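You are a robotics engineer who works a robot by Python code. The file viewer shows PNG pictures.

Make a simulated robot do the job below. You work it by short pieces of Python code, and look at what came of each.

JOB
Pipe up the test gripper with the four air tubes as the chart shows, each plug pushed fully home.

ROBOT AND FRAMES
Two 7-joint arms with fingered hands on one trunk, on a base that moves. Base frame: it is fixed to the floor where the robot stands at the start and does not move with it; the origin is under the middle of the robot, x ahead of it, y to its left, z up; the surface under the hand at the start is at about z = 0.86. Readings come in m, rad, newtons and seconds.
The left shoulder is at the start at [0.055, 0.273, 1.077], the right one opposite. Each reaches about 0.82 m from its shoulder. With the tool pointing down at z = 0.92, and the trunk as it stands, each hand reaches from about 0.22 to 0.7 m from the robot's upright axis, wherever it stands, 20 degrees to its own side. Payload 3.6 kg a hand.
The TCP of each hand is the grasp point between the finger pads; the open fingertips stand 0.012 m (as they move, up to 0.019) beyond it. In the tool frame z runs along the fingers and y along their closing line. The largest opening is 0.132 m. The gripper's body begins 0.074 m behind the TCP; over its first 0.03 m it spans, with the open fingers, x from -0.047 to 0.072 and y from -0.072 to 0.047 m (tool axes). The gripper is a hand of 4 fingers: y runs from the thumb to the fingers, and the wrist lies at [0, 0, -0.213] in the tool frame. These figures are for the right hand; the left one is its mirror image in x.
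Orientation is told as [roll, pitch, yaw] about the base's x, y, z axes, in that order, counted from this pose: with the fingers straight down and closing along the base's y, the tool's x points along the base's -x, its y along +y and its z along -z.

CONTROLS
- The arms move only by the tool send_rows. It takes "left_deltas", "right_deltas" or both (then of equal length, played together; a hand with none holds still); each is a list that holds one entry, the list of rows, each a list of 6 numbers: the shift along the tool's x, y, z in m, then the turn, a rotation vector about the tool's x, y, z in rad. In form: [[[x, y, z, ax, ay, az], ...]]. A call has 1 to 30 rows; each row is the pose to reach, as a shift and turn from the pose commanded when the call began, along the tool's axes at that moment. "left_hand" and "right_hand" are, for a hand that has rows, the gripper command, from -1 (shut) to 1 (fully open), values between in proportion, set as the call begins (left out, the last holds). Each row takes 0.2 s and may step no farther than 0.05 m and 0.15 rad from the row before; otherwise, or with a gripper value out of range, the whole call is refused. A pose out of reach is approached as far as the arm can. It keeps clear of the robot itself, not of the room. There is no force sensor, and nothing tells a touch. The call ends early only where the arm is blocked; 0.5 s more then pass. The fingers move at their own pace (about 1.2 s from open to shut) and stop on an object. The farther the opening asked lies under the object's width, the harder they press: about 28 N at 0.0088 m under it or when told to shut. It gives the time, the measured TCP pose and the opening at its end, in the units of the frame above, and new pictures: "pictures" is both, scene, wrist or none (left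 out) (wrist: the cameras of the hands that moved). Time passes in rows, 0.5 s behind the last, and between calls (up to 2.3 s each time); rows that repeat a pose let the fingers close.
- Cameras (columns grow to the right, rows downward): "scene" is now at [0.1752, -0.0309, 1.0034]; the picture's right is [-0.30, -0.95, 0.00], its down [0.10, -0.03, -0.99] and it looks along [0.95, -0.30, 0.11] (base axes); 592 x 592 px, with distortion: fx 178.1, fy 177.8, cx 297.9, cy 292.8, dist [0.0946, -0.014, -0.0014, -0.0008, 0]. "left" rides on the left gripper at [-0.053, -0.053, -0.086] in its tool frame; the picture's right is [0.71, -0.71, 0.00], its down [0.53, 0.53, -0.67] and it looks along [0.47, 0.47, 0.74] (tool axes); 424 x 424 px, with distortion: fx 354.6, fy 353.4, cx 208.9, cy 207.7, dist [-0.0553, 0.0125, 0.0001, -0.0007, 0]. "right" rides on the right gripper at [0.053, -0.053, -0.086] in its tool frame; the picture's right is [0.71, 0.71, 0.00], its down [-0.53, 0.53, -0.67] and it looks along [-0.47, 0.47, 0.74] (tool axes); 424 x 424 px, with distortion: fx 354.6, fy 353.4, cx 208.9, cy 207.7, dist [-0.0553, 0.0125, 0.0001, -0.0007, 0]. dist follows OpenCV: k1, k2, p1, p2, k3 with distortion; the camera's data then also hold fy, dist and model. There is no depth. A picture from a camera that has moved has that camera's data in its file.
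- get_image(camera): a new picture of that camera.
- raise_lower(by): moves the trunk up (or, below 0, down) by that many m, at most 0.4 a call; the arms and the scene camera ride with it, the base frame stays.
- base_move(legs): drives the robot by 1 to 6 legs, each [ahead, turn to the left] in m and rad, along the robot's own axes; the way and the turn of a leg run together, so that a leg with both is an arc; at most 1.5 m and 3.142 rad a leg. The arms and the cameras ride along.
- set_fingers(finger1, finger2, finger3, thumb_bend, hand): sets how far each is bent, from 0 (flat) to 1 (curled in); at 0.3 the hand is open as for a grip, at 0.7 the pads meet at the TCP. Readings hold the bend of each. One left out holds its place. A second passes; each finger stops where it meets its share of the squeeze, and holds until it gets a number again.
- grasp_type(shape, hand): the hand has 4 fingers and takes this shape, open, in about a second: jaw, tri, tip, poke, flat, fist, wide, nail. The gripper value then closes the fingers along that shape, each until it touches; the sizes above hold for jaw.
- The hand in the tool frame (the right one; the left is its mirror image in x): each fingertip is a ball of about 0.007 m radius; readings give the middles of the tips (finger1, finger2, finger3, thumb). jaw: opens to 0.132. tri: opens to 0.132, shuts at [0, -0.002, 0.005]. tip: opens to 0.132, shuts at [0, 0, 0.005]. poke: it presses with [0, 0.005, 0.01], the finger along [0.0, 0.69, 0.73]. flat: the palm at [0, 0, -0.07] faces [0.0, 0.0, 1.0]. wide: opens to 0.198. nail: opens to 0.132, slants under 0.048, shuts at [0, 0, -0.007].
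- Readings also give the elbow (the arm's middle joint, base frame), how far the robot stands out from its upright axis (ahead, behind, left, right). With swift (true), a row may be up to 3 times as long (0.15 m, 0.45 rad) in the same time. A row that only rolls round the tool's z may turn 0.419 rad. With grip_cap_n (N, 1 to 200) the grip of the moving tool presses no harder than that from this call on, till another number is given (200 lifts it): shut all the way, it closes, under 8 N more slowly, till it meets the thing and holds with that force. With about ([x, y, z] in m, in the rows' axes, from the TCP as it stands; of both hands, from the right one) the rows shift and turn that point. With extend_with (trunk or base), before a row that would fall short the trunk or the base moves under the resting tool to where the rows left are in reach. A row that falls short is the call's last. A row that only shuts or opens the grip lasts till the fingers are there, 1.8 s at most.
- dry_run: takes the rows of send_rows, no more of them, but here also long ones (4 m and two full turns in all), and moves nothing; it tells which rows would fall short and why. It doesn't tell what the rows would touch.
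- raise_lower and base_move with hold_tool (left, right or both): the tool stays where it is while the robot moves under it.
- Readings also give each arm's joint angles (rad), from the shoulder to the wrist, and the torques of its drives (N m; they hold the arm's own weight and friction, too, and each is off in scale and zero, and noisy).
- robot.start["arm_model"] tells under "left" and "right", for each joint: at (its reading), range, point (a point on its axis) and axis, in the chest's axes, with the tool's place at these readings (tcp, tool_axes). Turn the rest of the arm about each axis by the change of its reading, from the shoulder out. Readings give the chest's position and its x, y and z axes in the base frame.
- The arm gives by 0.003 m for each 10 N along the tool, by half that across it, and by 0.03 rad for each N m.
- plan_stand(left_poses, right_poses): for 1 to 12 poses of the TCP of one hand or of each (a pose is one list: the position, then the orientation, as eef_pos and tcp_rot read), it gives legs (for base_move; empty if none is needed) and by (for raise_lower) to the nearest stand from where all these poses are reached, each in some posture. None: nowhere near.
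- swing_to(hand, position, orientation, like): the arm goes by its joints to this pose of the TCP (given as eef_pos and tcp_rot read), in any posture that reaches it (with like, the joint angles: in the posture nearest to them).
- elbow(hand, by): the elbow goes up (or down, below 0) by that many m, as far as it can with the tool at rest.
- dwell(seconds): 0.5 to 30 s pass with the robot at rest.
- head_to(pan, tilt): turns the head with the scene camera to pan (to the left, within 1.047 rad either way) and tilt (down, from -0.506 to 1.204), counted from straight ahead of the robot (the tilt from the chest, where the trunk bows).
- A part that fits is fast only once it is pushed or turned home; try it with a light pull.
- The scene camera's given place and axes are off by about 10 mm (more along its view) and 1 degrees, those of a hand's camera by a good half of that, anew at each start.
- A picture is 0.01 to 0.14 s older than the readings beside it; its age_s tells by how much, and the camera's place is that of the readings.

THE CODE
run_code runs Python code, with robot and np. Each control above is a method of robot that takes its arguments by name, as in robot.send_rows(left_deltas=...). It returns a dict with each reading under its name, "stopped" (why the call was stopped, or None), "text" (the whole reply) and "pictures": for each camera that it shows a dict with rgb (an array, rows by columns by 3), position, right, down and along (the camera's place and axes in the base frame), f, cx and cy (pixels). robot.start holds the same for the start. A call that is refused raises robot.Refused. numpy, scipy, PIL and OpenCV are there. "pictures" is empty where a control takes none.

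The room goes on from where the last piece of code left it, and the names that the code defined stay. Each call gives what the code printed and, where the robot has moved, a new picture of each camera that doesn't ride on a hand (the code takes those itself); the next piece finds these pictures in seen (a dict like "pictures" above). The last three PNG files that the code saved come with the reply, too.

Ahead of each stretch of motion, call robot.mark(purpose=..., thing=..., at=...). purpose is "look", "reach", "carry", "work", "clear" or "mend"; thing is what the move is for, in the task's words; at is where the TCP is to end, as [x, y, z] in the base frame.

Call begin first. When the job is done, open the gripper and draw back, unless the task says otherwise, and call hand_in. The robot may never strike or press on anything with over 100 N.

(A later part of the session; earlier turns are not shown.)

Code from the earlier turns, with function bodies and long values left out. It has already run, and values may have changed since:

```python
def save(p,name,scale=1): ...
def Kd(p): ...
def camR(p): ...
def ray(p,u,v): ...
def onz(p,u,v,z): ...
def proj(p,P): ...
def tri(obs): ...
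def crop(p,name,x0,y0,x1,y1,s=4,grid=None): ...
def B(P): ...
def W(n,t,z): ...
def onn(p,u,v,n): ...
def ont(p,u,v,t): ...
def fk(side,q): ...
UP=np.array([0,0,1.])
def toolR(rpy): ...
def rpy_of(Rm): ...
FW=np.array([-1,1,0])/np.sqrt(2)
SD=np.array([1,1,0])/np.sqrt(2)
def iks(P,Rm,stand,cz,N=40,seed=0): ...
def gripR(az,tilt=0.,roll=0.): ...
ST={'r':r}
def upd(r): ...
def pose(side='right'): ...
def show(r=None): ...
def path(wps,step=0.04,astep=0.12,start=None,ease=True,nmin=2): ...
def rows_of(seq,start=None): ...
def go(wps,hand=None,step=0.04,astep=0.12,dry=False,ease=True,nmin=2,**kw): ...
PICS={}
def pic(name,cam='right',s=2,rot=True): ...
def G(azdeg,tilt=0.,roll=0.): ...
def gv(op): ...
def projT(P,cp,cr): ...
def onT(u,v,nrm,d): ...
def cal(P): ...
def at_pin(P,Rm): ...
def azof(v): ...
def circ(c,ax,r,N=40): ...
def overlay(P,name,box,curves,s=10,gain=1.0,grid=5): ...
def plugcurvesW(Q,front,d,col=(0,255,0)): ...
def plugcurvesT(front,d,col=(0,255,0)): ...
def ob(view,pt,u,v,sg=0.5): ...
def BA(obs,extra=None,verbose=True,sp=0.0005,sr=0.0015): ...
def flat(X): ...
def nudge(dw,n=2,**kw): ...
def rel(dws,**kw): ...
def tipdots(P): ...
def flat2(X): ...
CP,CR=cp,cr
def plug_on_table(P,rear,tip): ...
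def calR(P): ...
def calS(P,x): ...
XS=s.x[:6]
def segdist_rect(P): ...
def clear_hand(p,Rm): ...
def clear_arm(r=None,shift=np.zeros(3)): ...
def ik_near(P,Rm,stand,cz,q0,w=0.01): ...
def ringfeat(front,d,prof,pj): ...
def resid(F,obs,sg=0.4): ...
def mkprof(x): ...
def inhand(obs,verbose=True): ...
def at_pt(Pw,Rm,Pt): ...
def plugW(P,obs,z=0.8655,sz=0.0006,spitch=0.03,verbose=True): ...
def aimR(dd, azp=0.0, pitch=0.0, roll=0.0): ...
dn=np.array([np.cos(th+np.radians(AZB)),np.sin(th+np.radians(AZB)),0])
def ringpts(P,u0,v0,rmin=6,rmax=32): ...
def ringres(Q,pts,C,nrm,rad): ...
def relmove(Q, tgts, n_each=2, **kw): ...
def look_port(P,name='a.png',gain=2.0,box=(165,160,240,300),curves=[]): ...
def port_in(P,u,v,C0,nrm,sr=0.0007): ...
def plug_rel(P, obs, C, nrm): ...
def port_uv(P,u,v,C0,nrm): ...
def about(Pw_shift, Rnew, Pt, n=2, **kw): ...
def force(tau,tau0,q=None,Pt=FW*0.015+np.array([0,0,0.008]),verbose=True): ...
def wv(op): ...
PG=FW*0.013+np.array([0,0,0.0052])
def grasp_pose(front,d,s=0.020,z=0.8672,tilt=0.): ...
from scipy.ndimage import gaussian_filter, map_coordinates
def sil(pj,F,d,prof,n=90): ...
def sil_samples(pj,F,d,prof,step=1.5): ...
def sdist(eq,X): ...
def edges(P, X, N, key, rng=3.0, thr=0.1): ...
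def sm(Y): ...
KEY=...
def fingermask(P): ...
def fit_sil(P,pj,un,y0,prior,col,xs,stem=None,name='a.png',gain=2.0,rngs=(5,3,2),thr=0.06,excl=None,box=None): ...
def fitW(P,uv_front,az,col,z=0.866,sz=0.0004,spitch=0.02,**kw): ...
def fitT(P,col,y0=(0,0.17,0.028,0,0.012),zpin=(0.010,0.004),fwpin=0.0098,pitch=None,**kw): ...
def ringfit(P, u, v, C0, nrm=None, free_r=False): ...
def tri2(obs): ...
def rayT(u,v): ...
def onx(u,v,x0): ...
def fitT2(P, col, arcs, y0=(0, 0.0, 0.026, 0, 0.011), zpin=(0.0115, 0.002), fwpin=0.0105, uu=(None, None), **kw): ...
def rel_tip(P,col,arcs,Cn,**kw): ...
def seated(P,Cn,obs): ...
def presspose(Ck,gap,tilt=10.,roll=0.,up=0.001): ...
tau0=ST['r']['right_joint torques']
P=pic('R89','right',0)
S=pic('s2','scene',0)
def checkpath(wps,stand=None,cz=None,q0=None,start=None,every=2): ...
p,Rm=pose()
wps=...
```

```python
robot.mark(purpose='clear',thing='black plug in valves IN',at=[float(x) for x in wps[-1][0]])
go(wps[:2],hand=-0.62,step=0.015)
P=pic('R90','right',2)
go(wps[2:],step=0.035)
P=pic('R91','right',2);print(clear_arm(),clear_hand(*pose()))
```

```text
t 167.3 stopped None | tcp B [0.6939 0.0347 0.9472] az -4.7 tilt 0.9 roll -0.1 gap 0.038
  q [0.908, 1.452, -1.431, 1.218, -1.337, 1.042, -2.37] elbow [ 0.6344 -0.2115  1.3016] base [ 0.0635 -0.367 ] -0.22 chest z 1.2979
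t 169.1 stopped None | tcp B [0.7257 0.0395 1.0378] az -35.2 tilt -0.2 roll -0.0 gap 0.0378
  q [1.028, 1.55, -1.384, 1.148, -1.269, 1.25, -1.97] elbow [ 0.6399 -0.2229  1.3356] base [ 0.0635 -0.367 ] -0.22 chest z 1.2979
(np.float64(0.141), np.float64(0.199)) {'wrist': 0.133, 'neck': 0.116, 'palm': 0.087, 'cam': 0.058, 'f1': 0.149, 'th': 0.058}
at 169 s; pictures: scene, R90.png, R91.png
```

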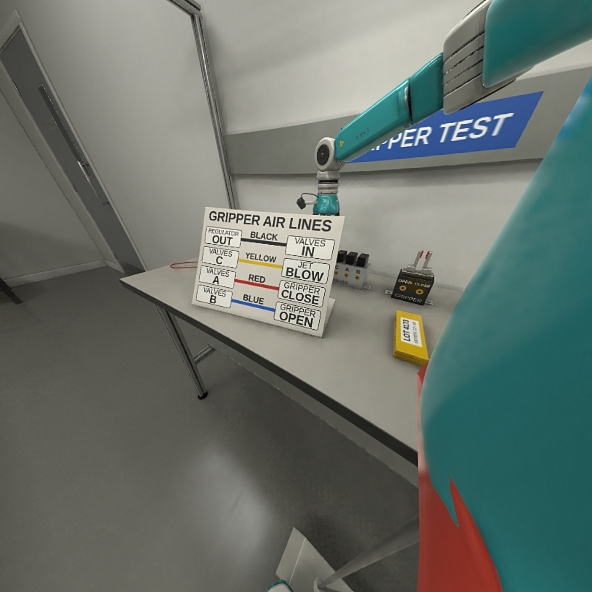

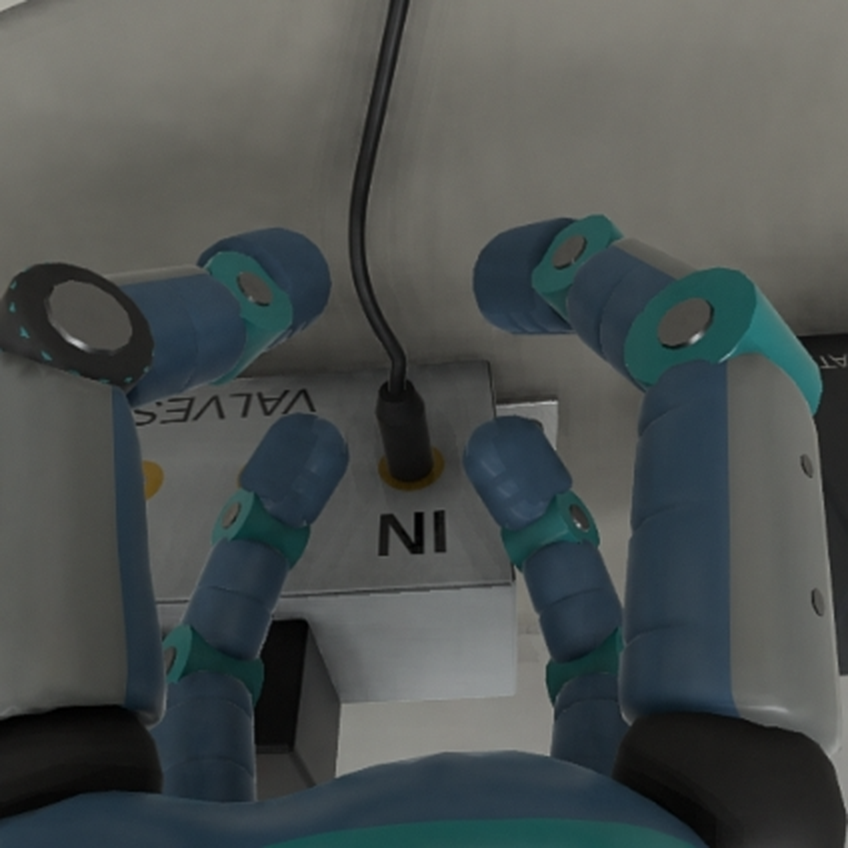

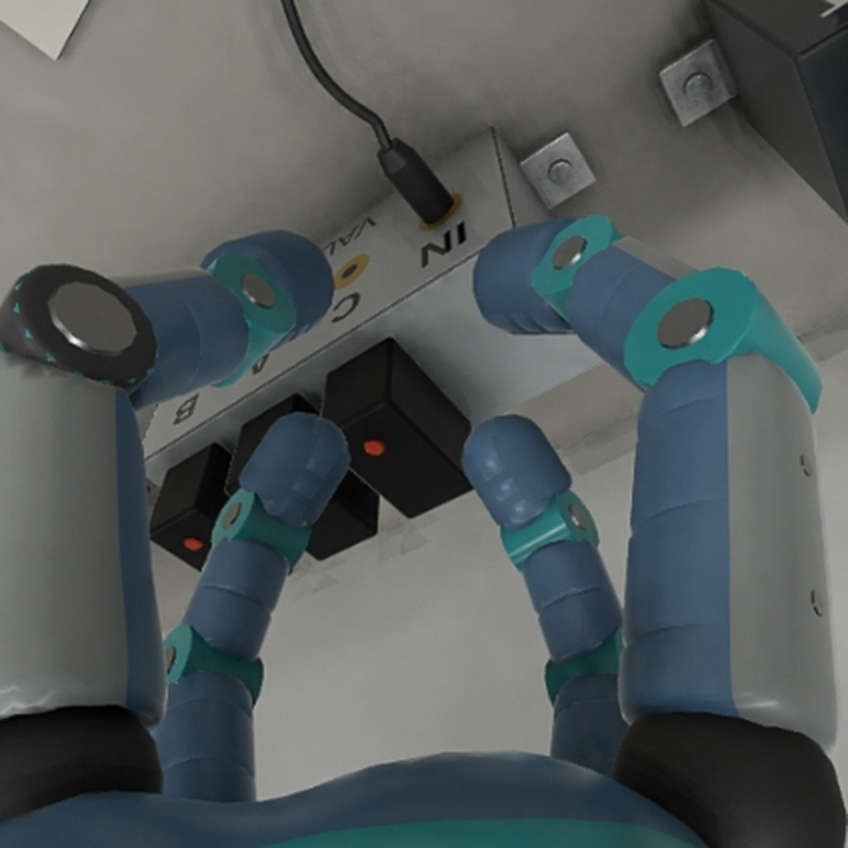

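```python
robot.mark(purpose='reach',thing='first plug of the red tube',at=[float(x) for x in W(0.725,0.48,1.04)])
r=upd(robot.base_move(legs=[[0.44,0.0]]));show()
P=pic('R92','right',2);S=pic('s3','scene',2)
```

```text
t 172.4 stopped None | tcp B [0.7235 0.4923 1.039 ] az -34.6 tilt -0.2 roll -0.0 gap 0.0378
  q [1.028, 1.552, -1.384, 1.15, -1.269, 1.25, -1.97] elbow [0.6383 0.2278 1.3348] base [0.0648 0.0789] 0.18 chest z 1.2988
at 172 s; pictures: scene, R92.png, s3.png
```

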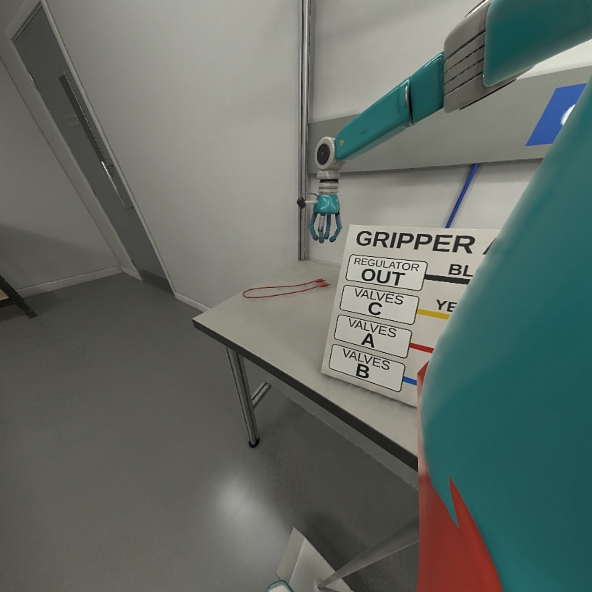

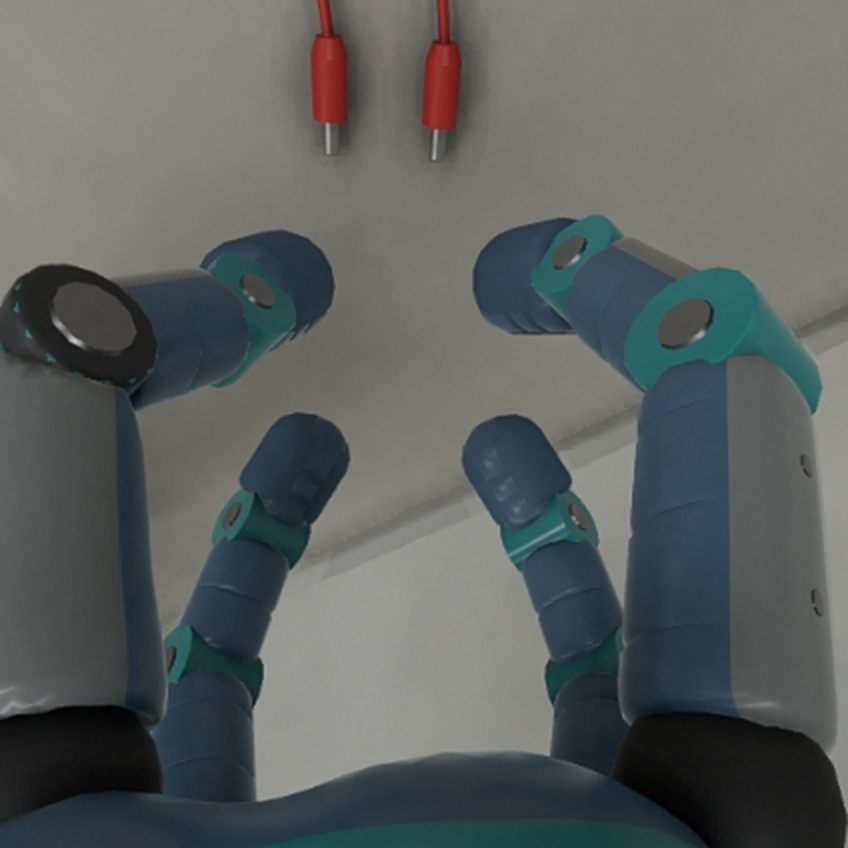

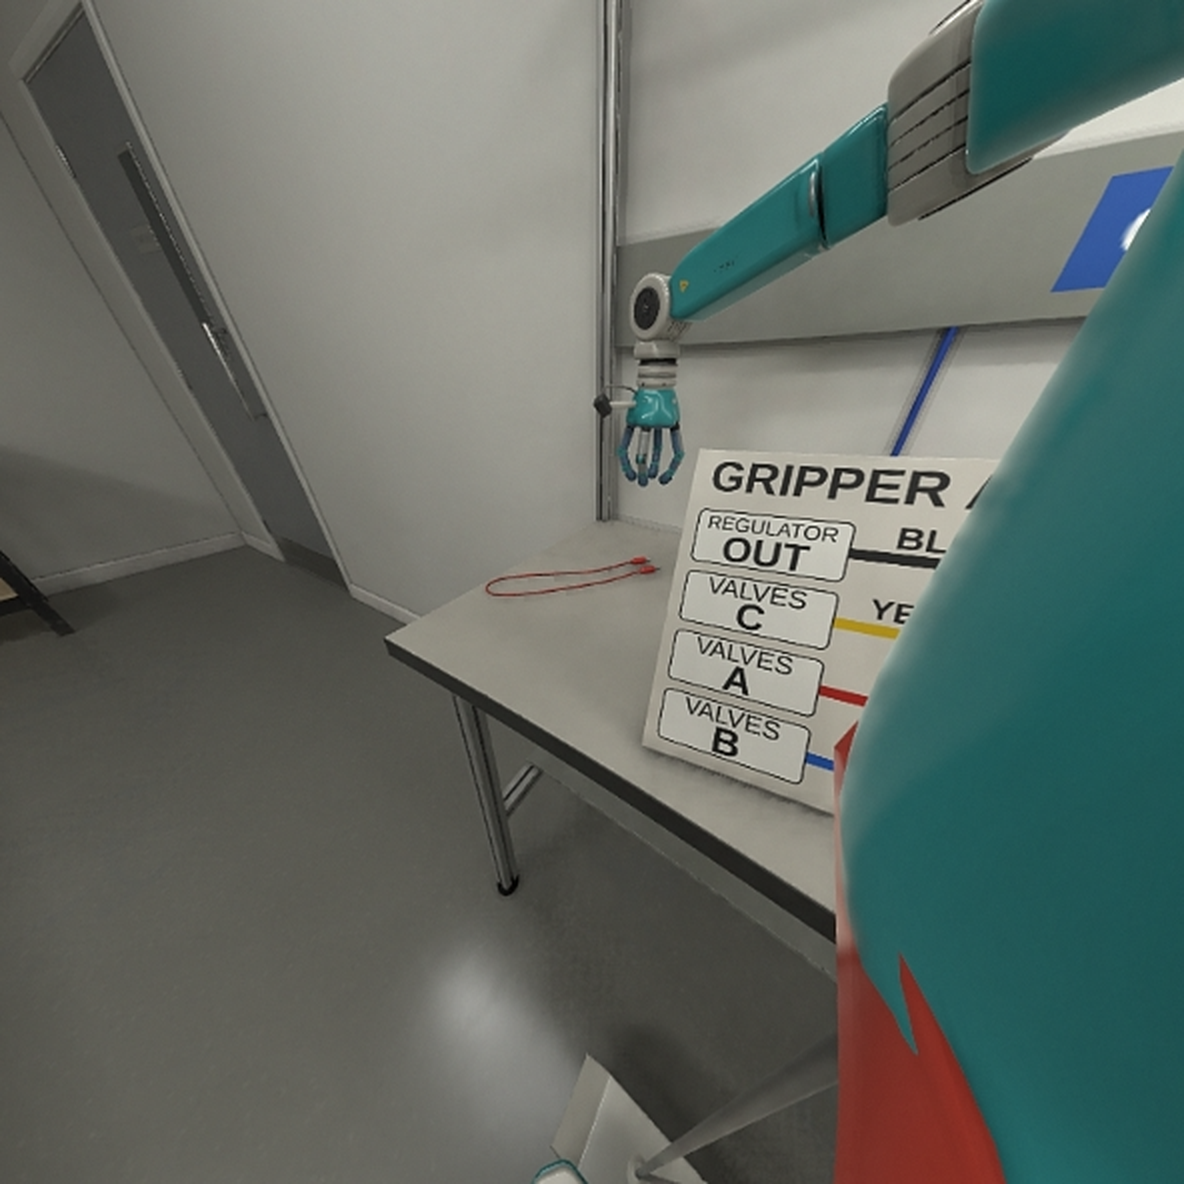

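```python
P=PICS['R92']
FR1,dR1=fitW(P,(165,59),-35,'red',name='a.png',gain=1.3,rngs=(3,2,2),box=(140,0,250,100))
FR2,dR2=fitW(P,(220,62),-38,'red',name='b.png',gain=1.3,rngs=(3,2,2),box=(140,0,250,100))
S=PICS['s3'];crop(S,'c.png',235,268,335,308,10,10)
```

```text
edge pts 66 rms px 0.13 mean -0.02 sd [0.0002 0.0002 0.0005 0.0123 0.0198]
front [0.7178 0.4616 0.866 ] az -37.7 pitch -0.0
edge pts 64 rms px 0.13 mean -0.03 sd [0.0002 0.0002 0.0005 0.0127 0.0199]
front [0.7422 0.4927 0.866 ] az -37.7 pitch -0.0
at 172 s; pictures: a.png, b.png, c.png
```

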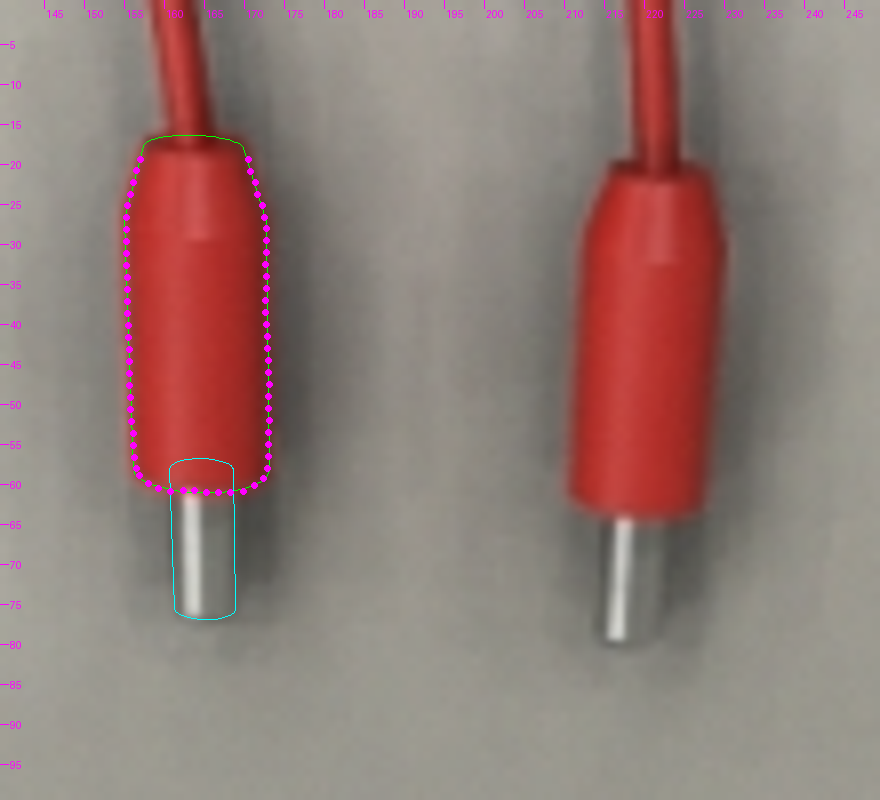

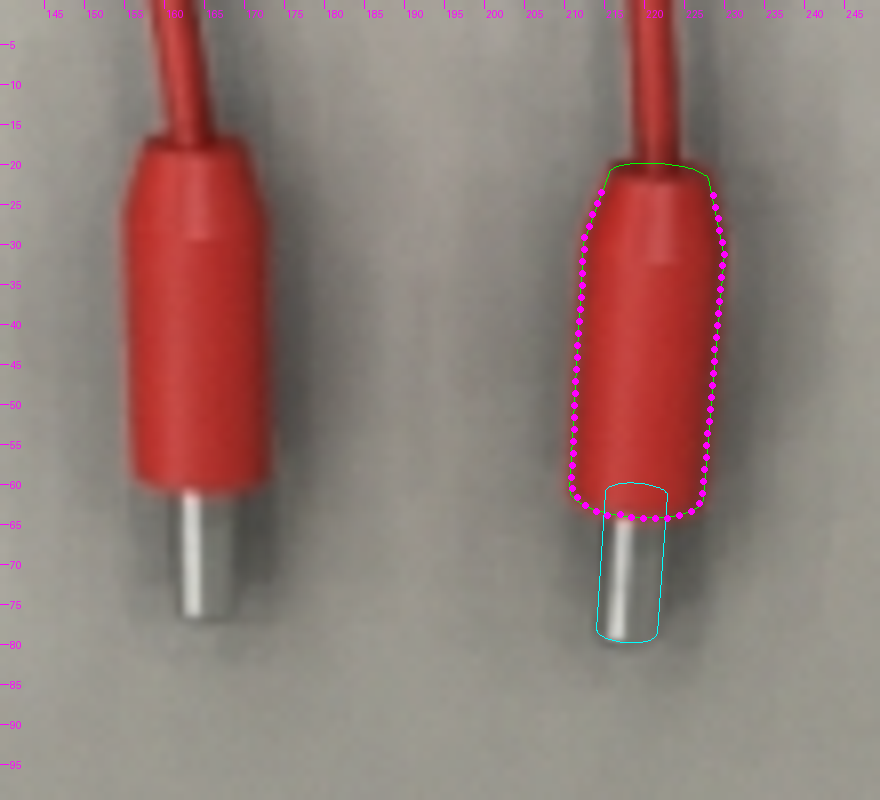

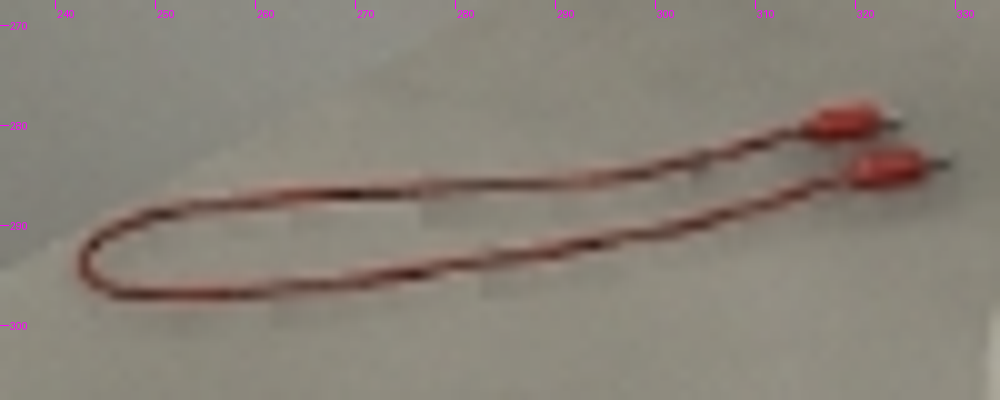

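```python
QS=calS(S,XS)
uv=[(326.5,284),(319,285.3),(310,288),(300,290.8),(290,292.7),(280,294),(270,295.8),(260,296.8),(250,297),(245,296.5),(242.8,293.5),(245,290.8),(250,288.9),(260,287.6),(270,286.8),(280,286),(290,285.8),(300,284.5),(308,282.5),(315,280.3),(322,279.5)]
X=np.array([onz(QS,u,v,0.8625) for u,v in uv]);print(np.array([B(x)[:2] for x in X]).round(3).tolist());print('length',np.linalg.norm(np.diff(X,axis=0),axis=1).sum())
```

```text
[[0.714, 0.461], [0.689, 0.48], [0.652, 0.498], [0.614, 0.518], [0.583, 0.54], [0.556, 0.564], [0.528, 0.586], [0.505, 0.61], [0.485, 0.637], [0.478, 0.653], [0.488, 0.674], [0.505, 0.682], [0.524, 0.677], [0.551, 0.654], [0.576, 0.627], [0.602, 0.6], [0.624, 0.57], [0.654, 0.544], [0.685, 0.526], [0.717, 0.513], [0.739, 0.492]]
length 0.6579555782603965
at 172 s; pictures: none, as the robot has not moved
```

```python
def graspT(F,d,az=None,s=0.0165,z=0.8685,tilt=9.5): return at_pt(np.r_[(F-s*d)[:2],z],G(azof(d) if az is None else az,tilt),PG)
tg=graspT(FR1,dR1);pre=(tg[0]+UP*0.02,tg[1])
checkpath([pre,tg],every=4)
robot.mark(purpose='reach',thing='first plug of the red tube',at=[float(x) for x in tg[0]])
r=upd(robot.set_fingers(finger1=0.0,finger2=0.6,finger3=0.6,thumb_bend=0.0,hand='right'));print(r['right_fingertips'])
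go([pre],step=0.04);print(ST['r']['right_fingertips'])
P=pic('R93','right',2);Q=cal(P)
F,d=fitW(P,proj(Q,FR1[None])[0],-37.7,'red',gain=1.3)
```

```text
[0.719 0.49  1.027] az -35 th 0.172 forearm 0.183 err 0.0001 q [ 1.01  1.54 -1.4   1.17 -1.29  1.22 -1.94] elbow [0.64 0.23 1.33]
[0.696 0.481 0.926] az -37 wrist 0.16 forearm 0.12 err 0.0 q [ 0.92  1.39 -1.49  1.18 -1.43  1.06 -1.73] elbow [0.63 0.26 1.29]
[0.694 0.48  0.871] az -38 wrist 0.161 forearm 0.088 err 0.0 q [ 0.86  1.25 -1.52  1.04 -1.46  1.01 -1.72] elbow [0.61 0.27 1.25]
[[0.076, 0.0005, 0.0003], [0.0003, 0.0235, 0.0051], [-0.0241, 0.0003, 0.0044], [0.0, -0.0846, -0.0044]]
t 175.2 stopped None | tcp B [0.6931 0.4795 0.8896] az -37.8 tilt 9.1 roll 0.1 gap 0.1235
  q [0.876, 1.309, -1.489, 1.117, -1.48, 1.038, -1.691] elbow [0.617  0.2639 1.2651] base [0.0648 0.0789] 0.18 chest z 1.2981
[[0.0983, 0.0, -0.0109], [0.0003, 0.0235, 0.0051], [-0.0238, 0.0001, 0.005], [-0.0001, -0.0978, -0.0115]]
edge pts 87 rms px 0.25 mean -0.16 sd [0.0007 0.0006 0.0007 0.0073 0.019 ]
front [0.7169 0.461  0.8643] az -37.9 pitch -0.3
at 175 s; pictures: scene, R93.png, a.png
```

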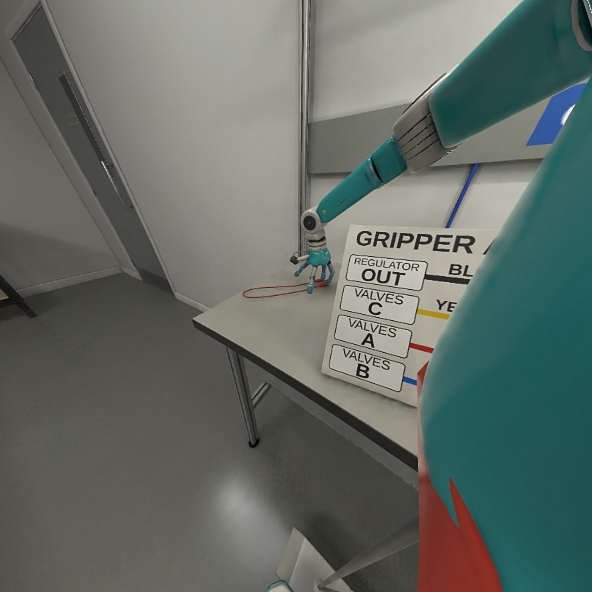

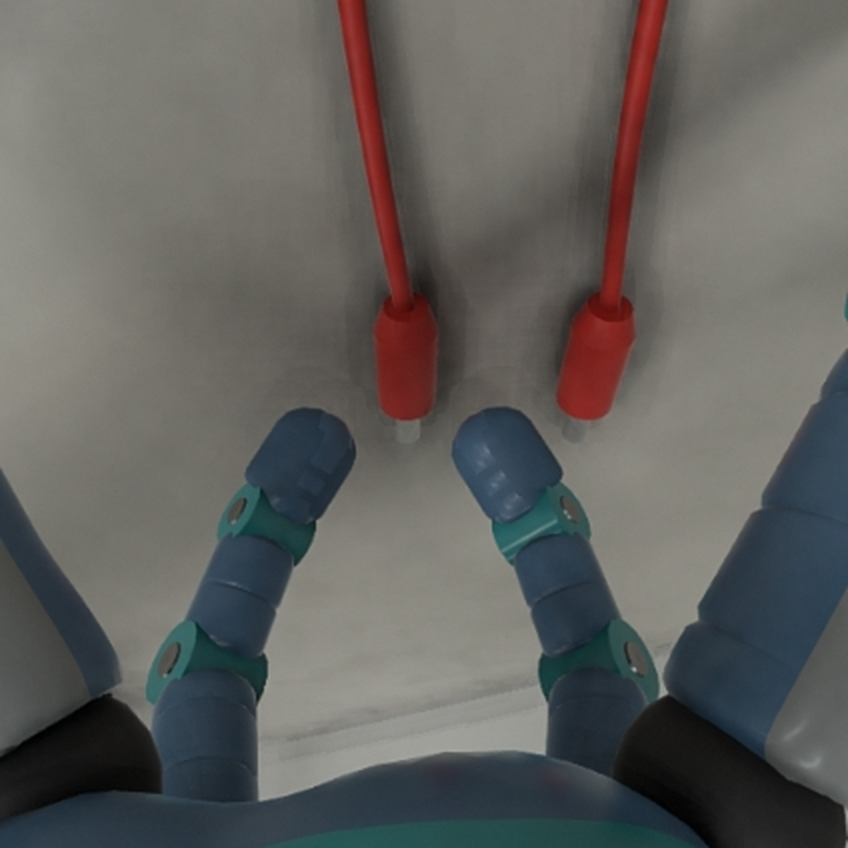

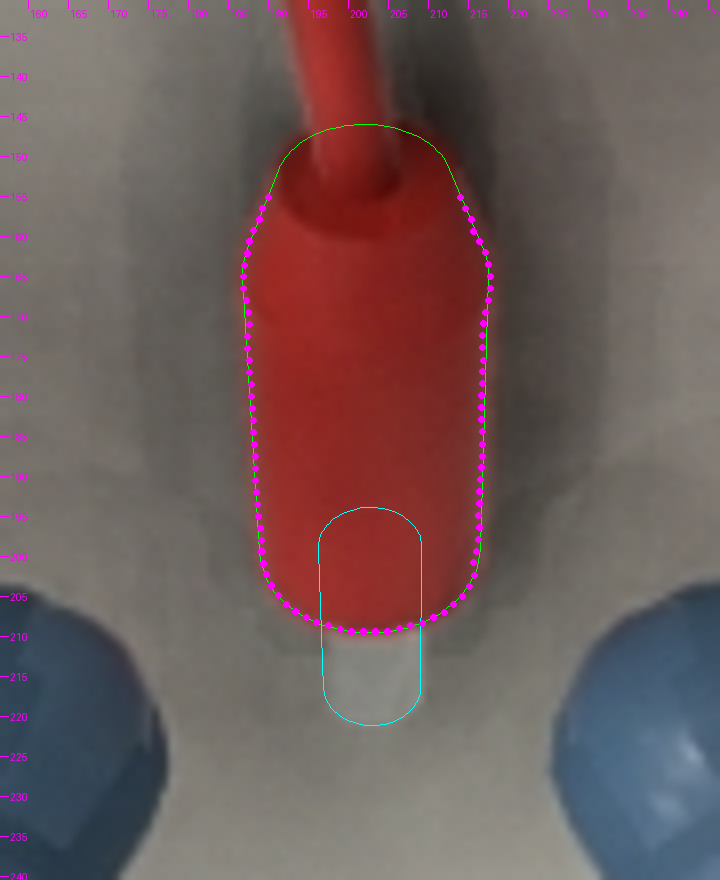

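```python
KEY['red']=lambda im:sm((im[...,0]-im[...,1])/60);KEY['blue']=lambda im:sm((im[...,2]-im[...,1])/60);KEY['yellow']=lambda im:sm((im[...,0]-im[...,2])/60)
fitW(P,proj(Q,FR1[None])[0],-37.7,'red',gain=1.3,sz=0.01,spitch=1,name='b.png')
fitW(P,proj(Q,FR2[None])[0],-37.7,'red',gain=1.3,sz=0.01,spitch=1,name='b.png')
F,d=fitW(P,proj(Q,FR1[None])[0],-37.7,'red',gain=1.3,sz=0.0001)
```

```text
edge pts 87 rms px 0.1 mean 0.0 sd [0.0008 0.0006 0.0007 0.0069 0.0363]
front [0.7155 0.4622 0.8659] az -37.9 pitch -0.8
edge pts 89 rms px 0.1 mean -0.01 sd [0.001  0.0004 0.0007 0.015  0.0362]
front [0.7397 0.4927 0.8657] az -37.7 pitch -0.6
edge pts 87 rms px 0.11 mean -0.02 sd [0.0002 0.0002 0.0002 0.0069 0.0165]
front [0.7155 0.4623 0.8659] az -37.9 pitch -0.3
at 175 s; pictures: b.png, a.png
```

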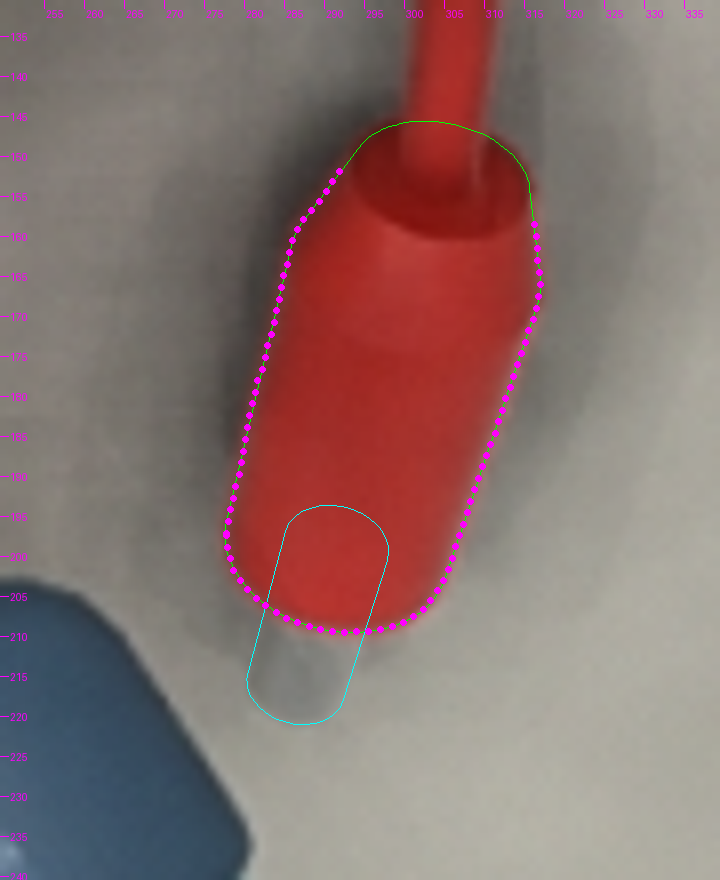

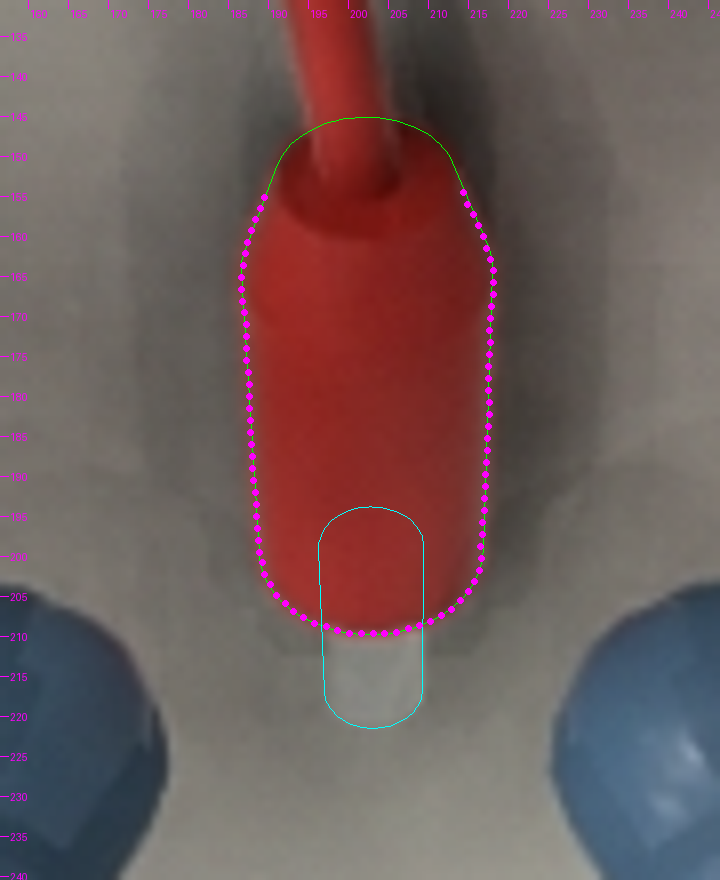

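```python
tg=graspT(F,d,z=0.8672,s=0.017)
relmove(Q,[(tg[0]+UP*0.006,tg[1]),tg],4,step=0.008);print(B(tg[0]))
P=pic('R94','right',0);Q=cal(P);print(B(Q['pa']),P['tips'])
fr,dd=fitT(P,'red',y0=(0,0.16,0.03,0,0.010),zpin=(0.007,0.01),pitch=(9.5,1.0),fwpin=0.013,gain=1.3)
```

```text
t 176.4 stopped None | tcp B [0.6931 0.4814 0.8705] az -37.7 tilt 9.7 roll -0.1 gap 0.1234
  q [0.859, 1.251, -1.491, 1.045, -1.48, 1.025, -1.71] elbow [0.611  0.272  1.2471] base [0.0648 0.0789] 0.18 chest z 1.2981
[0.6913 0.4811 0.8702]
[0.693  0.4819 0.8707] [[ 0.0983  0.     -0.0109]
 [ 0.0003  0.0235  0.0051]
 [-0.0238  0.0001  0.005 ]
 [-0.0001 -0.0978 -0.0115]]
edge pts 87 rms px 0.18 mean 0.01 sd [0.0068 0.0159 0.0008 0.0001 0.0006]
yaw 0.0 level at tilt 9.7 front fw/side/z [ 0.0292 -0.0016  0.0106] axis at pinch side/z -0.0016 0.0078
at 176 s; pictures: scene, a.png
```

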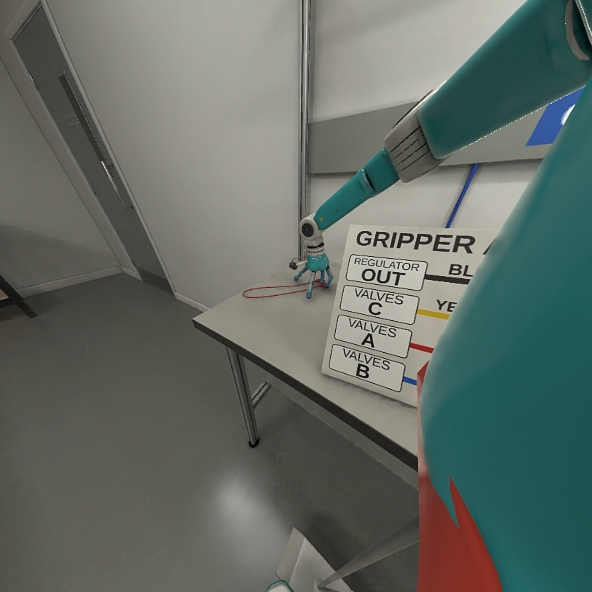

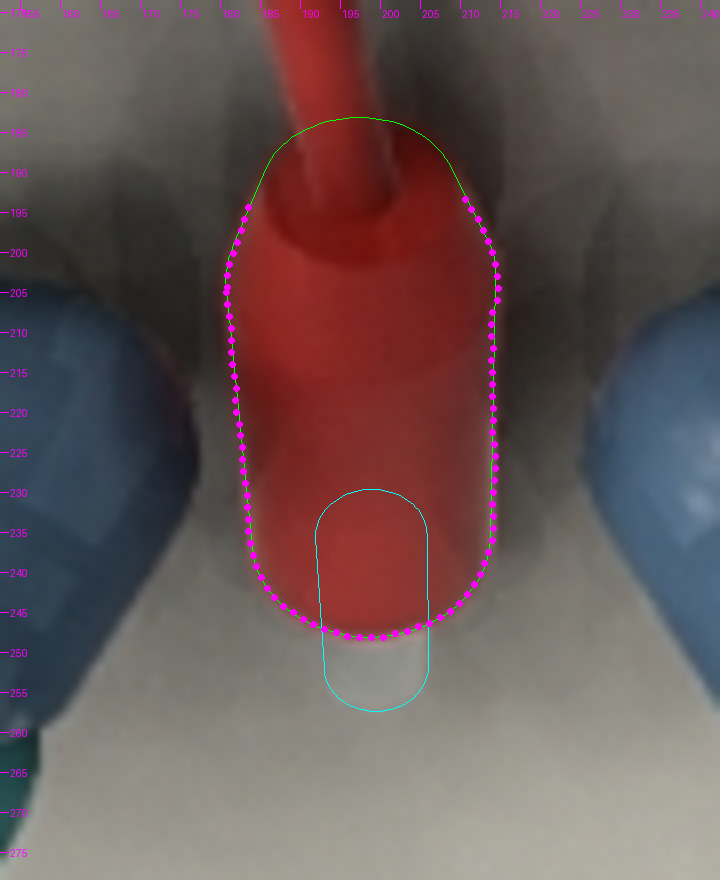

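```python
Rm=pose()[1]
rel([Rm@SD*(-0.0014)-UP*0.001])
def pinch(maxn=2):
    for i in range(maxn):
        r=upd(robot.set_fingers(finger2=0.70,finger3=0.70,hand='right'));T=np.array(r['right_fingertips']);rho=np.hypot(T[1:3,0],T[1:3,1]);print('rho',rho.round(4),'z',T[1:3,2],'tcp z',r['right_eef_pos'][2])
        if rho.sum()<0.0345: break
pinch()
P=pic('R95','right',0);Q=cal(P)
fr,dd=fitT(P,'red',y0=(0,0.1,0.028,0,0.012),zpin=(0.010,0.01),fwpin=0.011,gain=1.3)
```

```text
t 176.7 stopped None | tcp B [0.692  0.4814 0.8707] az -37.7 tilt 9.7 roll -0.1 gap 0.1234
  q [0.857, 1.253, -1.492, 1.054, -1.482, 1.023, -1.702] elbow [0.6104 0.2722 1.2492] base [0.0648 0.0789] 0.18 chest z 1.2981
rho [0.0132 0.018 ] z [0.0087 0.0065] tcp z 0.8754
edge pts 70 rms px 0.52 mean -0.08 sd [0.0098 0.0444 0.0013 0.0001 0.001 ]
yaw 7.6 level at tilt 5.0 front fw/side/z [0.0301 0.0001 0.0151] axis at pinch side/z -0.0024 0.0134
at 178 s; pictures: scene, a.png
```

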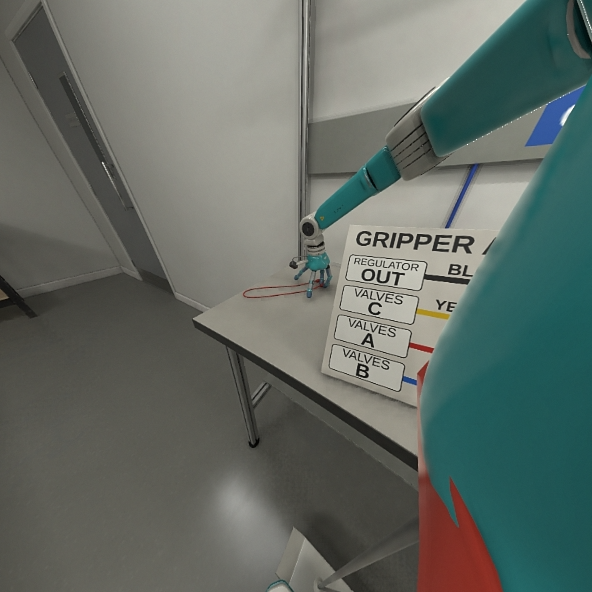

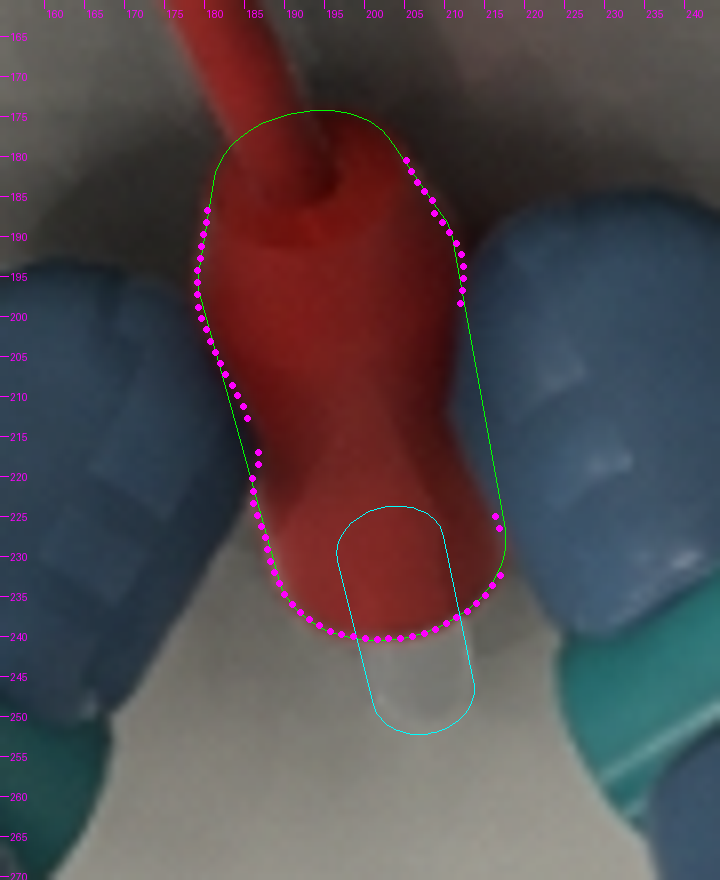

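```python
def fingermask(P):
    im=gaussian_filter(np.asarray(P['rgb']).astype(float),(0.7,0.7,0));m=im.mean(2)+6
    return ((im[...,2]-im[...,0])/m>0.16)&((im[...,1]-im[...,0])/m>0.08)&((im[...,2]-im[...,1])/m<0.55)
def ballmask(P,grow=0.0095):
    cs=[(projT(np.array(t),CP,CR)[0][0],grow*354/np.linalg.norm(np.array(t)-CP)) for t0 in P['tips'][1:3] for t in (t0,t0+np.array([t0[0],t0[1],0])/np.hypot(t0[0],t0[1])*0.002-[0,0,0.006])]
    return lambda E:np.any([np.linalg.norm(E-c,axis=1)<r_ for c,r_ in cs],axis=0)
fr,dd=fitT(P,'red',y0=(0.1,0.1,0.028,0,0.012),zpin=(0.010,0.01),fwpin=0.011,gain=1.6,excl=ballmask(P,0.0085))
print(B(Q['pa']),[B(Q['pa']+Q['Ra']@t) for t in P['tips'][1:3]],B(Q['pa']+Q['Ra']@(fr-dd*0.018)))
```

```text
edge pts 34 rms px 0.16 mean -0.01 sd [0.0116 0.0836 0.0032 0.0001 0.0026]
yaw 7.1 level at tilt 10.1 front fw/side/z [0.027  0.0002 0.0127] axis at pinch side/z -0.0018 0.0098
[0.6937 0.4809 0.8757] [array([0.708 , 0.4813, 0.8689]), array([0.6968, 0.4625, 0.8714])] [0.7011 0.4727 0.868 ]
at 178 s; pictures: a.png
```

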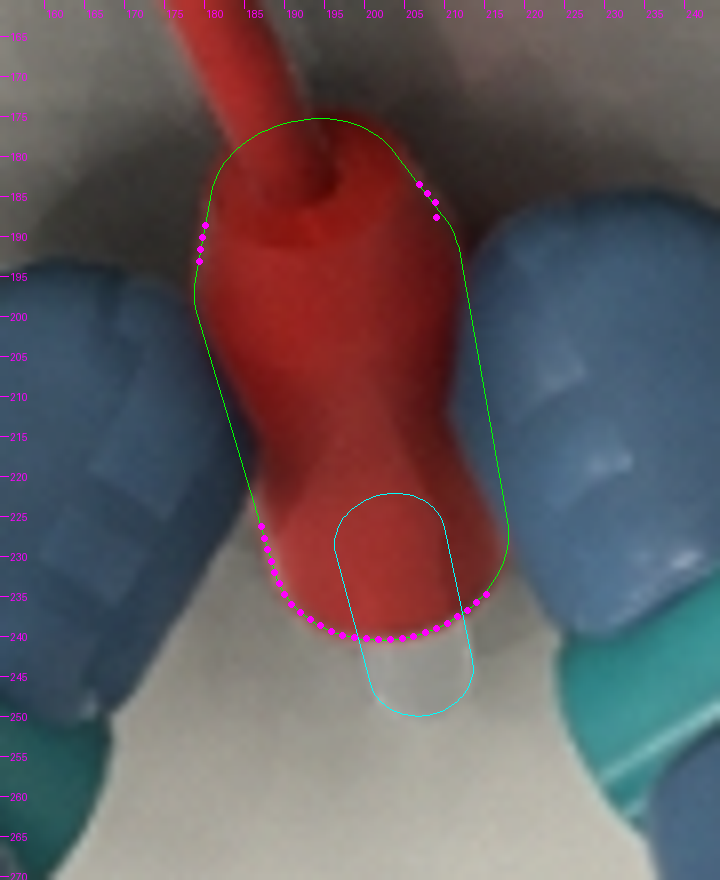

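```python
robot.mark(purpose='mend',thing='first plug of the red tube',at=[float(x) for x in Q['pa']-UP*0.006])
r=upd(robot.set_fingers(finger2=0.61,finger3=0.61,hand='right'));show();print(r['right_fingertips'])
P=pic('R96','right',0);Q=cal(P)
fr,dd=fitT(P,'red',y0=(0.1,0.16,0.028,0,0.010),zpin=(0.007,0.01),pitch=(9.5,1.5),fwpin=0.013,gain=1.3)
```

```text
t 179.3 stopped None | tcp B [0.6921 0.4806 0.8742] az -38.0 tilt 9.9 roll 0.4 gap 0.1234
  q [0.86, 1.262, -1.492, 1.063, -1.489, 1.021, -1.693] elbow [0.6083 0.2683 1.2496] base [0.0648 0.0789] 0.18 chest z 1.2977
[[0.0983, 0.0, -0.0109], [-0.0002, 0.0172, 0.0073], [-0.02, -0.0001, 0.0063], [-0.0001, -0.0978, -0.0115]]
edge pts 87 rms px 0.19 mean 0.02 sd [0.0074 0.0228 0.0008 0.0001 0.0007]
yaw 4.6 level at tilt 10.3 front fw/side/z [ 0.029  -0.0009  0.0122] axis at pinch side/z -0.0022 0.0093
at 179 s; pictures: scene, a.png
```

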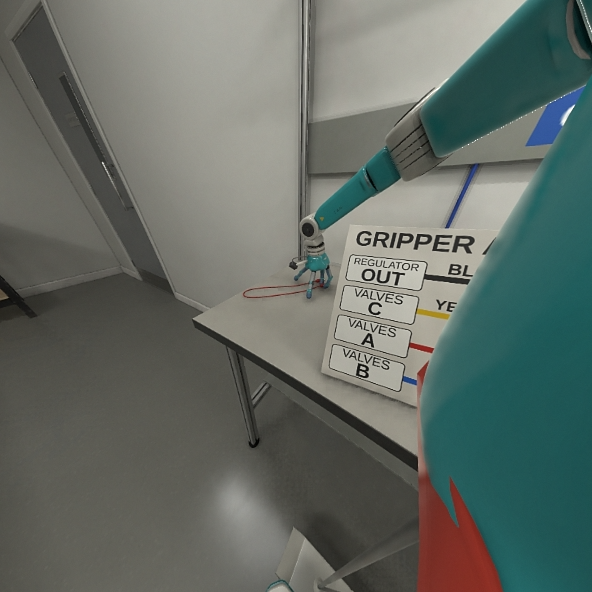

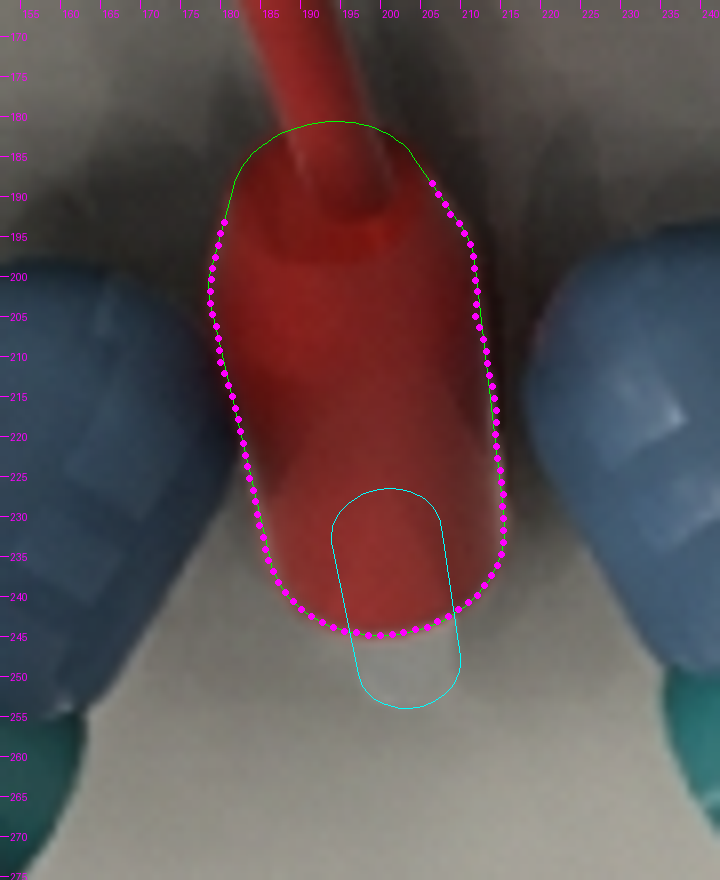

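```python
Rm=pose()[1]
rel([Rm@SD*(-0.002)+UP*0.001])
print(ST['r']['right_fingertips'])
pinch()
P=pic('R97','right',0);Q=cal(P)
fr,dd=fitT(P,'red',y0=(0.1,0.1,0.028,0,0.012),zpin=(0.011,0.003),fwpin=0.011,gain=1.6,excl=ballmask(P,0.0075))
```

```text
t 180.3 stopped None | tcp B [0.6893 0.479  0.8719] az -37.8 tilt 9.8 roll 0.1 gap 0.1234
  q [0.859, 1.265, -1.494, 1.079, -1.491, 1.019, -1.684] elbow [0.613  0.2721 1.2505] base [0.0648 0.0789] 0.18 chest z 1.2977
[[0.0983, 0.0, -0.0109], [-0.0002, 0.0214, 0.0078], [-0.02, -0.0001, 0.0063], [-0.0001, -0.0978, -0.0115]]
rho [0.0192 0.0107] z [0.0102 0.0081] tcp z 0.8741
edge pts 39 rms px 0.2 mean -0.02 sd [0.0112 0.0538 0.002  0.0001 0.0016]
yaw -11.4 level at tilt 9.6 front fw/side/z [ 0.0275 -0.001   0.0141] axis at pinch side/z 0.0023 0.0113
at 182 s; pictures: scene, a.png
```

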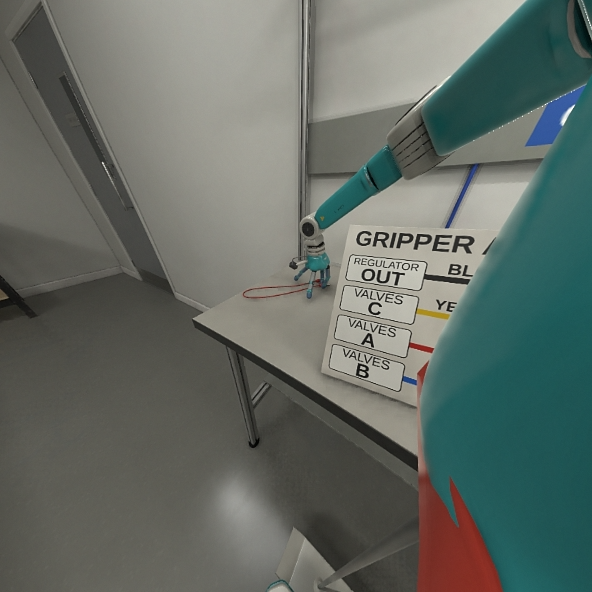

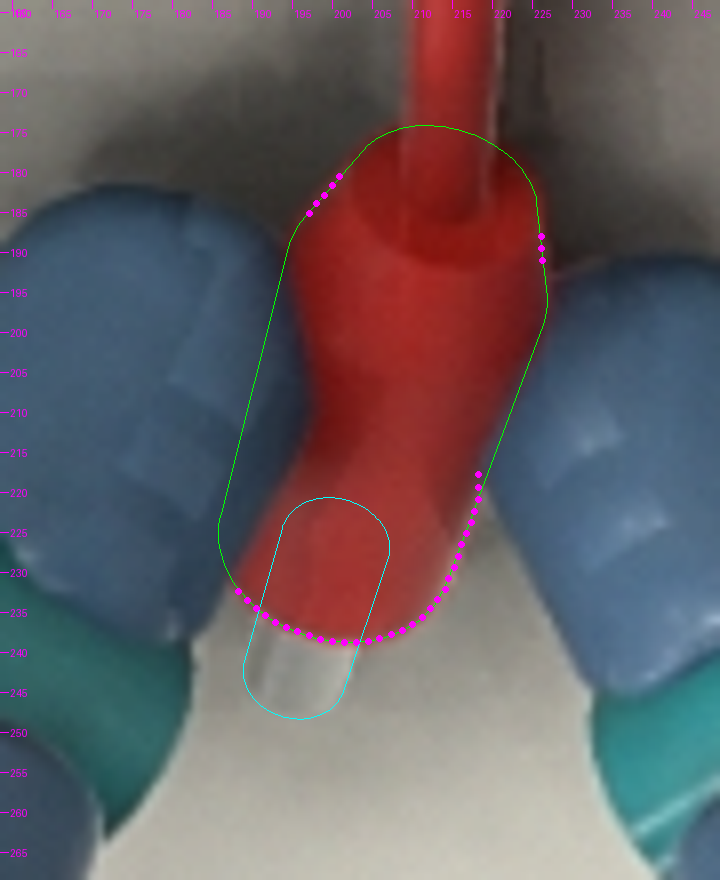

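```python
p,Rm=pose()
wps=[(p+UP*0.012,Rm),(W(0.690,0.465,0.915),G(-30,6)),(W(0.692,0.40,0.940),G(6,2))]
checkpath(wps,every=3)
robot.mark(purpose='carry',thing='first plug of the red tube',at=[float(x) for x in W(0.716,-0.049,0.915)])
go(wps,step=0.028,astep=0.12)
P=pic('R98','right',2);print(ST['r']['right_fingertips'])
fr,dd=fitT(P,'red',y0=(-0.2,0.05,0.027,0,0.012),zpin=(0.011,0.003),fwpin=0.011,gain=1.6,excl=ballmask(P,0.0075))
```

```text
[0.69  0.479 0.888] az -37 wrist 0.154 forearm 0.095 err 0.0001 q [ 0.87  1.3  -1.49  1.13 -1.5   1.03 -1.67] elbow [0.62 0.27 1.26]
[0.69  0.447 0.927] az -20 wrist 0.133 forearm 0.121 err 0.0001 q [ 0.84  1.52 -1.46  1.39 -1.45  0.97 -1.97] elbow [0.64 0.22 1.31]
[0.691 0.413 0.939] az -1 cam 0.112 forearm 0.127 err 0.0001 q [ 0.78  1.65 -1.45  1.53 -1.41  0.89 -2.32] elbow [0.65 0.19 1.33]
[0.692 0.4   0.94 ] az 6 cam 0.102 forearm 0.128 err 0.0 q [ 0.76  1.69 -1.45  1.56 -1.39  0.86 -2.45] elbow [0.65 0.18 1.34]
t 183.9 stopped None | tcp B [0.6922 0.401  0.9361] az 6.0 tilt 1.5 roll -0.2 gap 0.1235
  q [0.731, 1.681, -1.419, 1.555, -1.386, 0.864, -2.463] elbow [0.6559 0.1761 1.3355] base [0.0648 0.0789] 0.18 chest z 1.2976
[[0.0983, 0.0, -0.0109], [-0.0004, 0.0177, 0.01], [-0.013, 0.0002, 0.0093], [-0.0001, -0.0978, -0.0115]]
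edge pts 42 rms px 0.22 mean -0.03 sd [0.0086 0.0674 0.0021 0.0001 0.0017]
yaw -7.5 level at tilt 5.9 front fw/side/z [ 0.0279 -0.0007  0.0142] axis at pinch side/z 0.0016 0.0125
at 184 s; pictures: scene, R98.png, a.png
```

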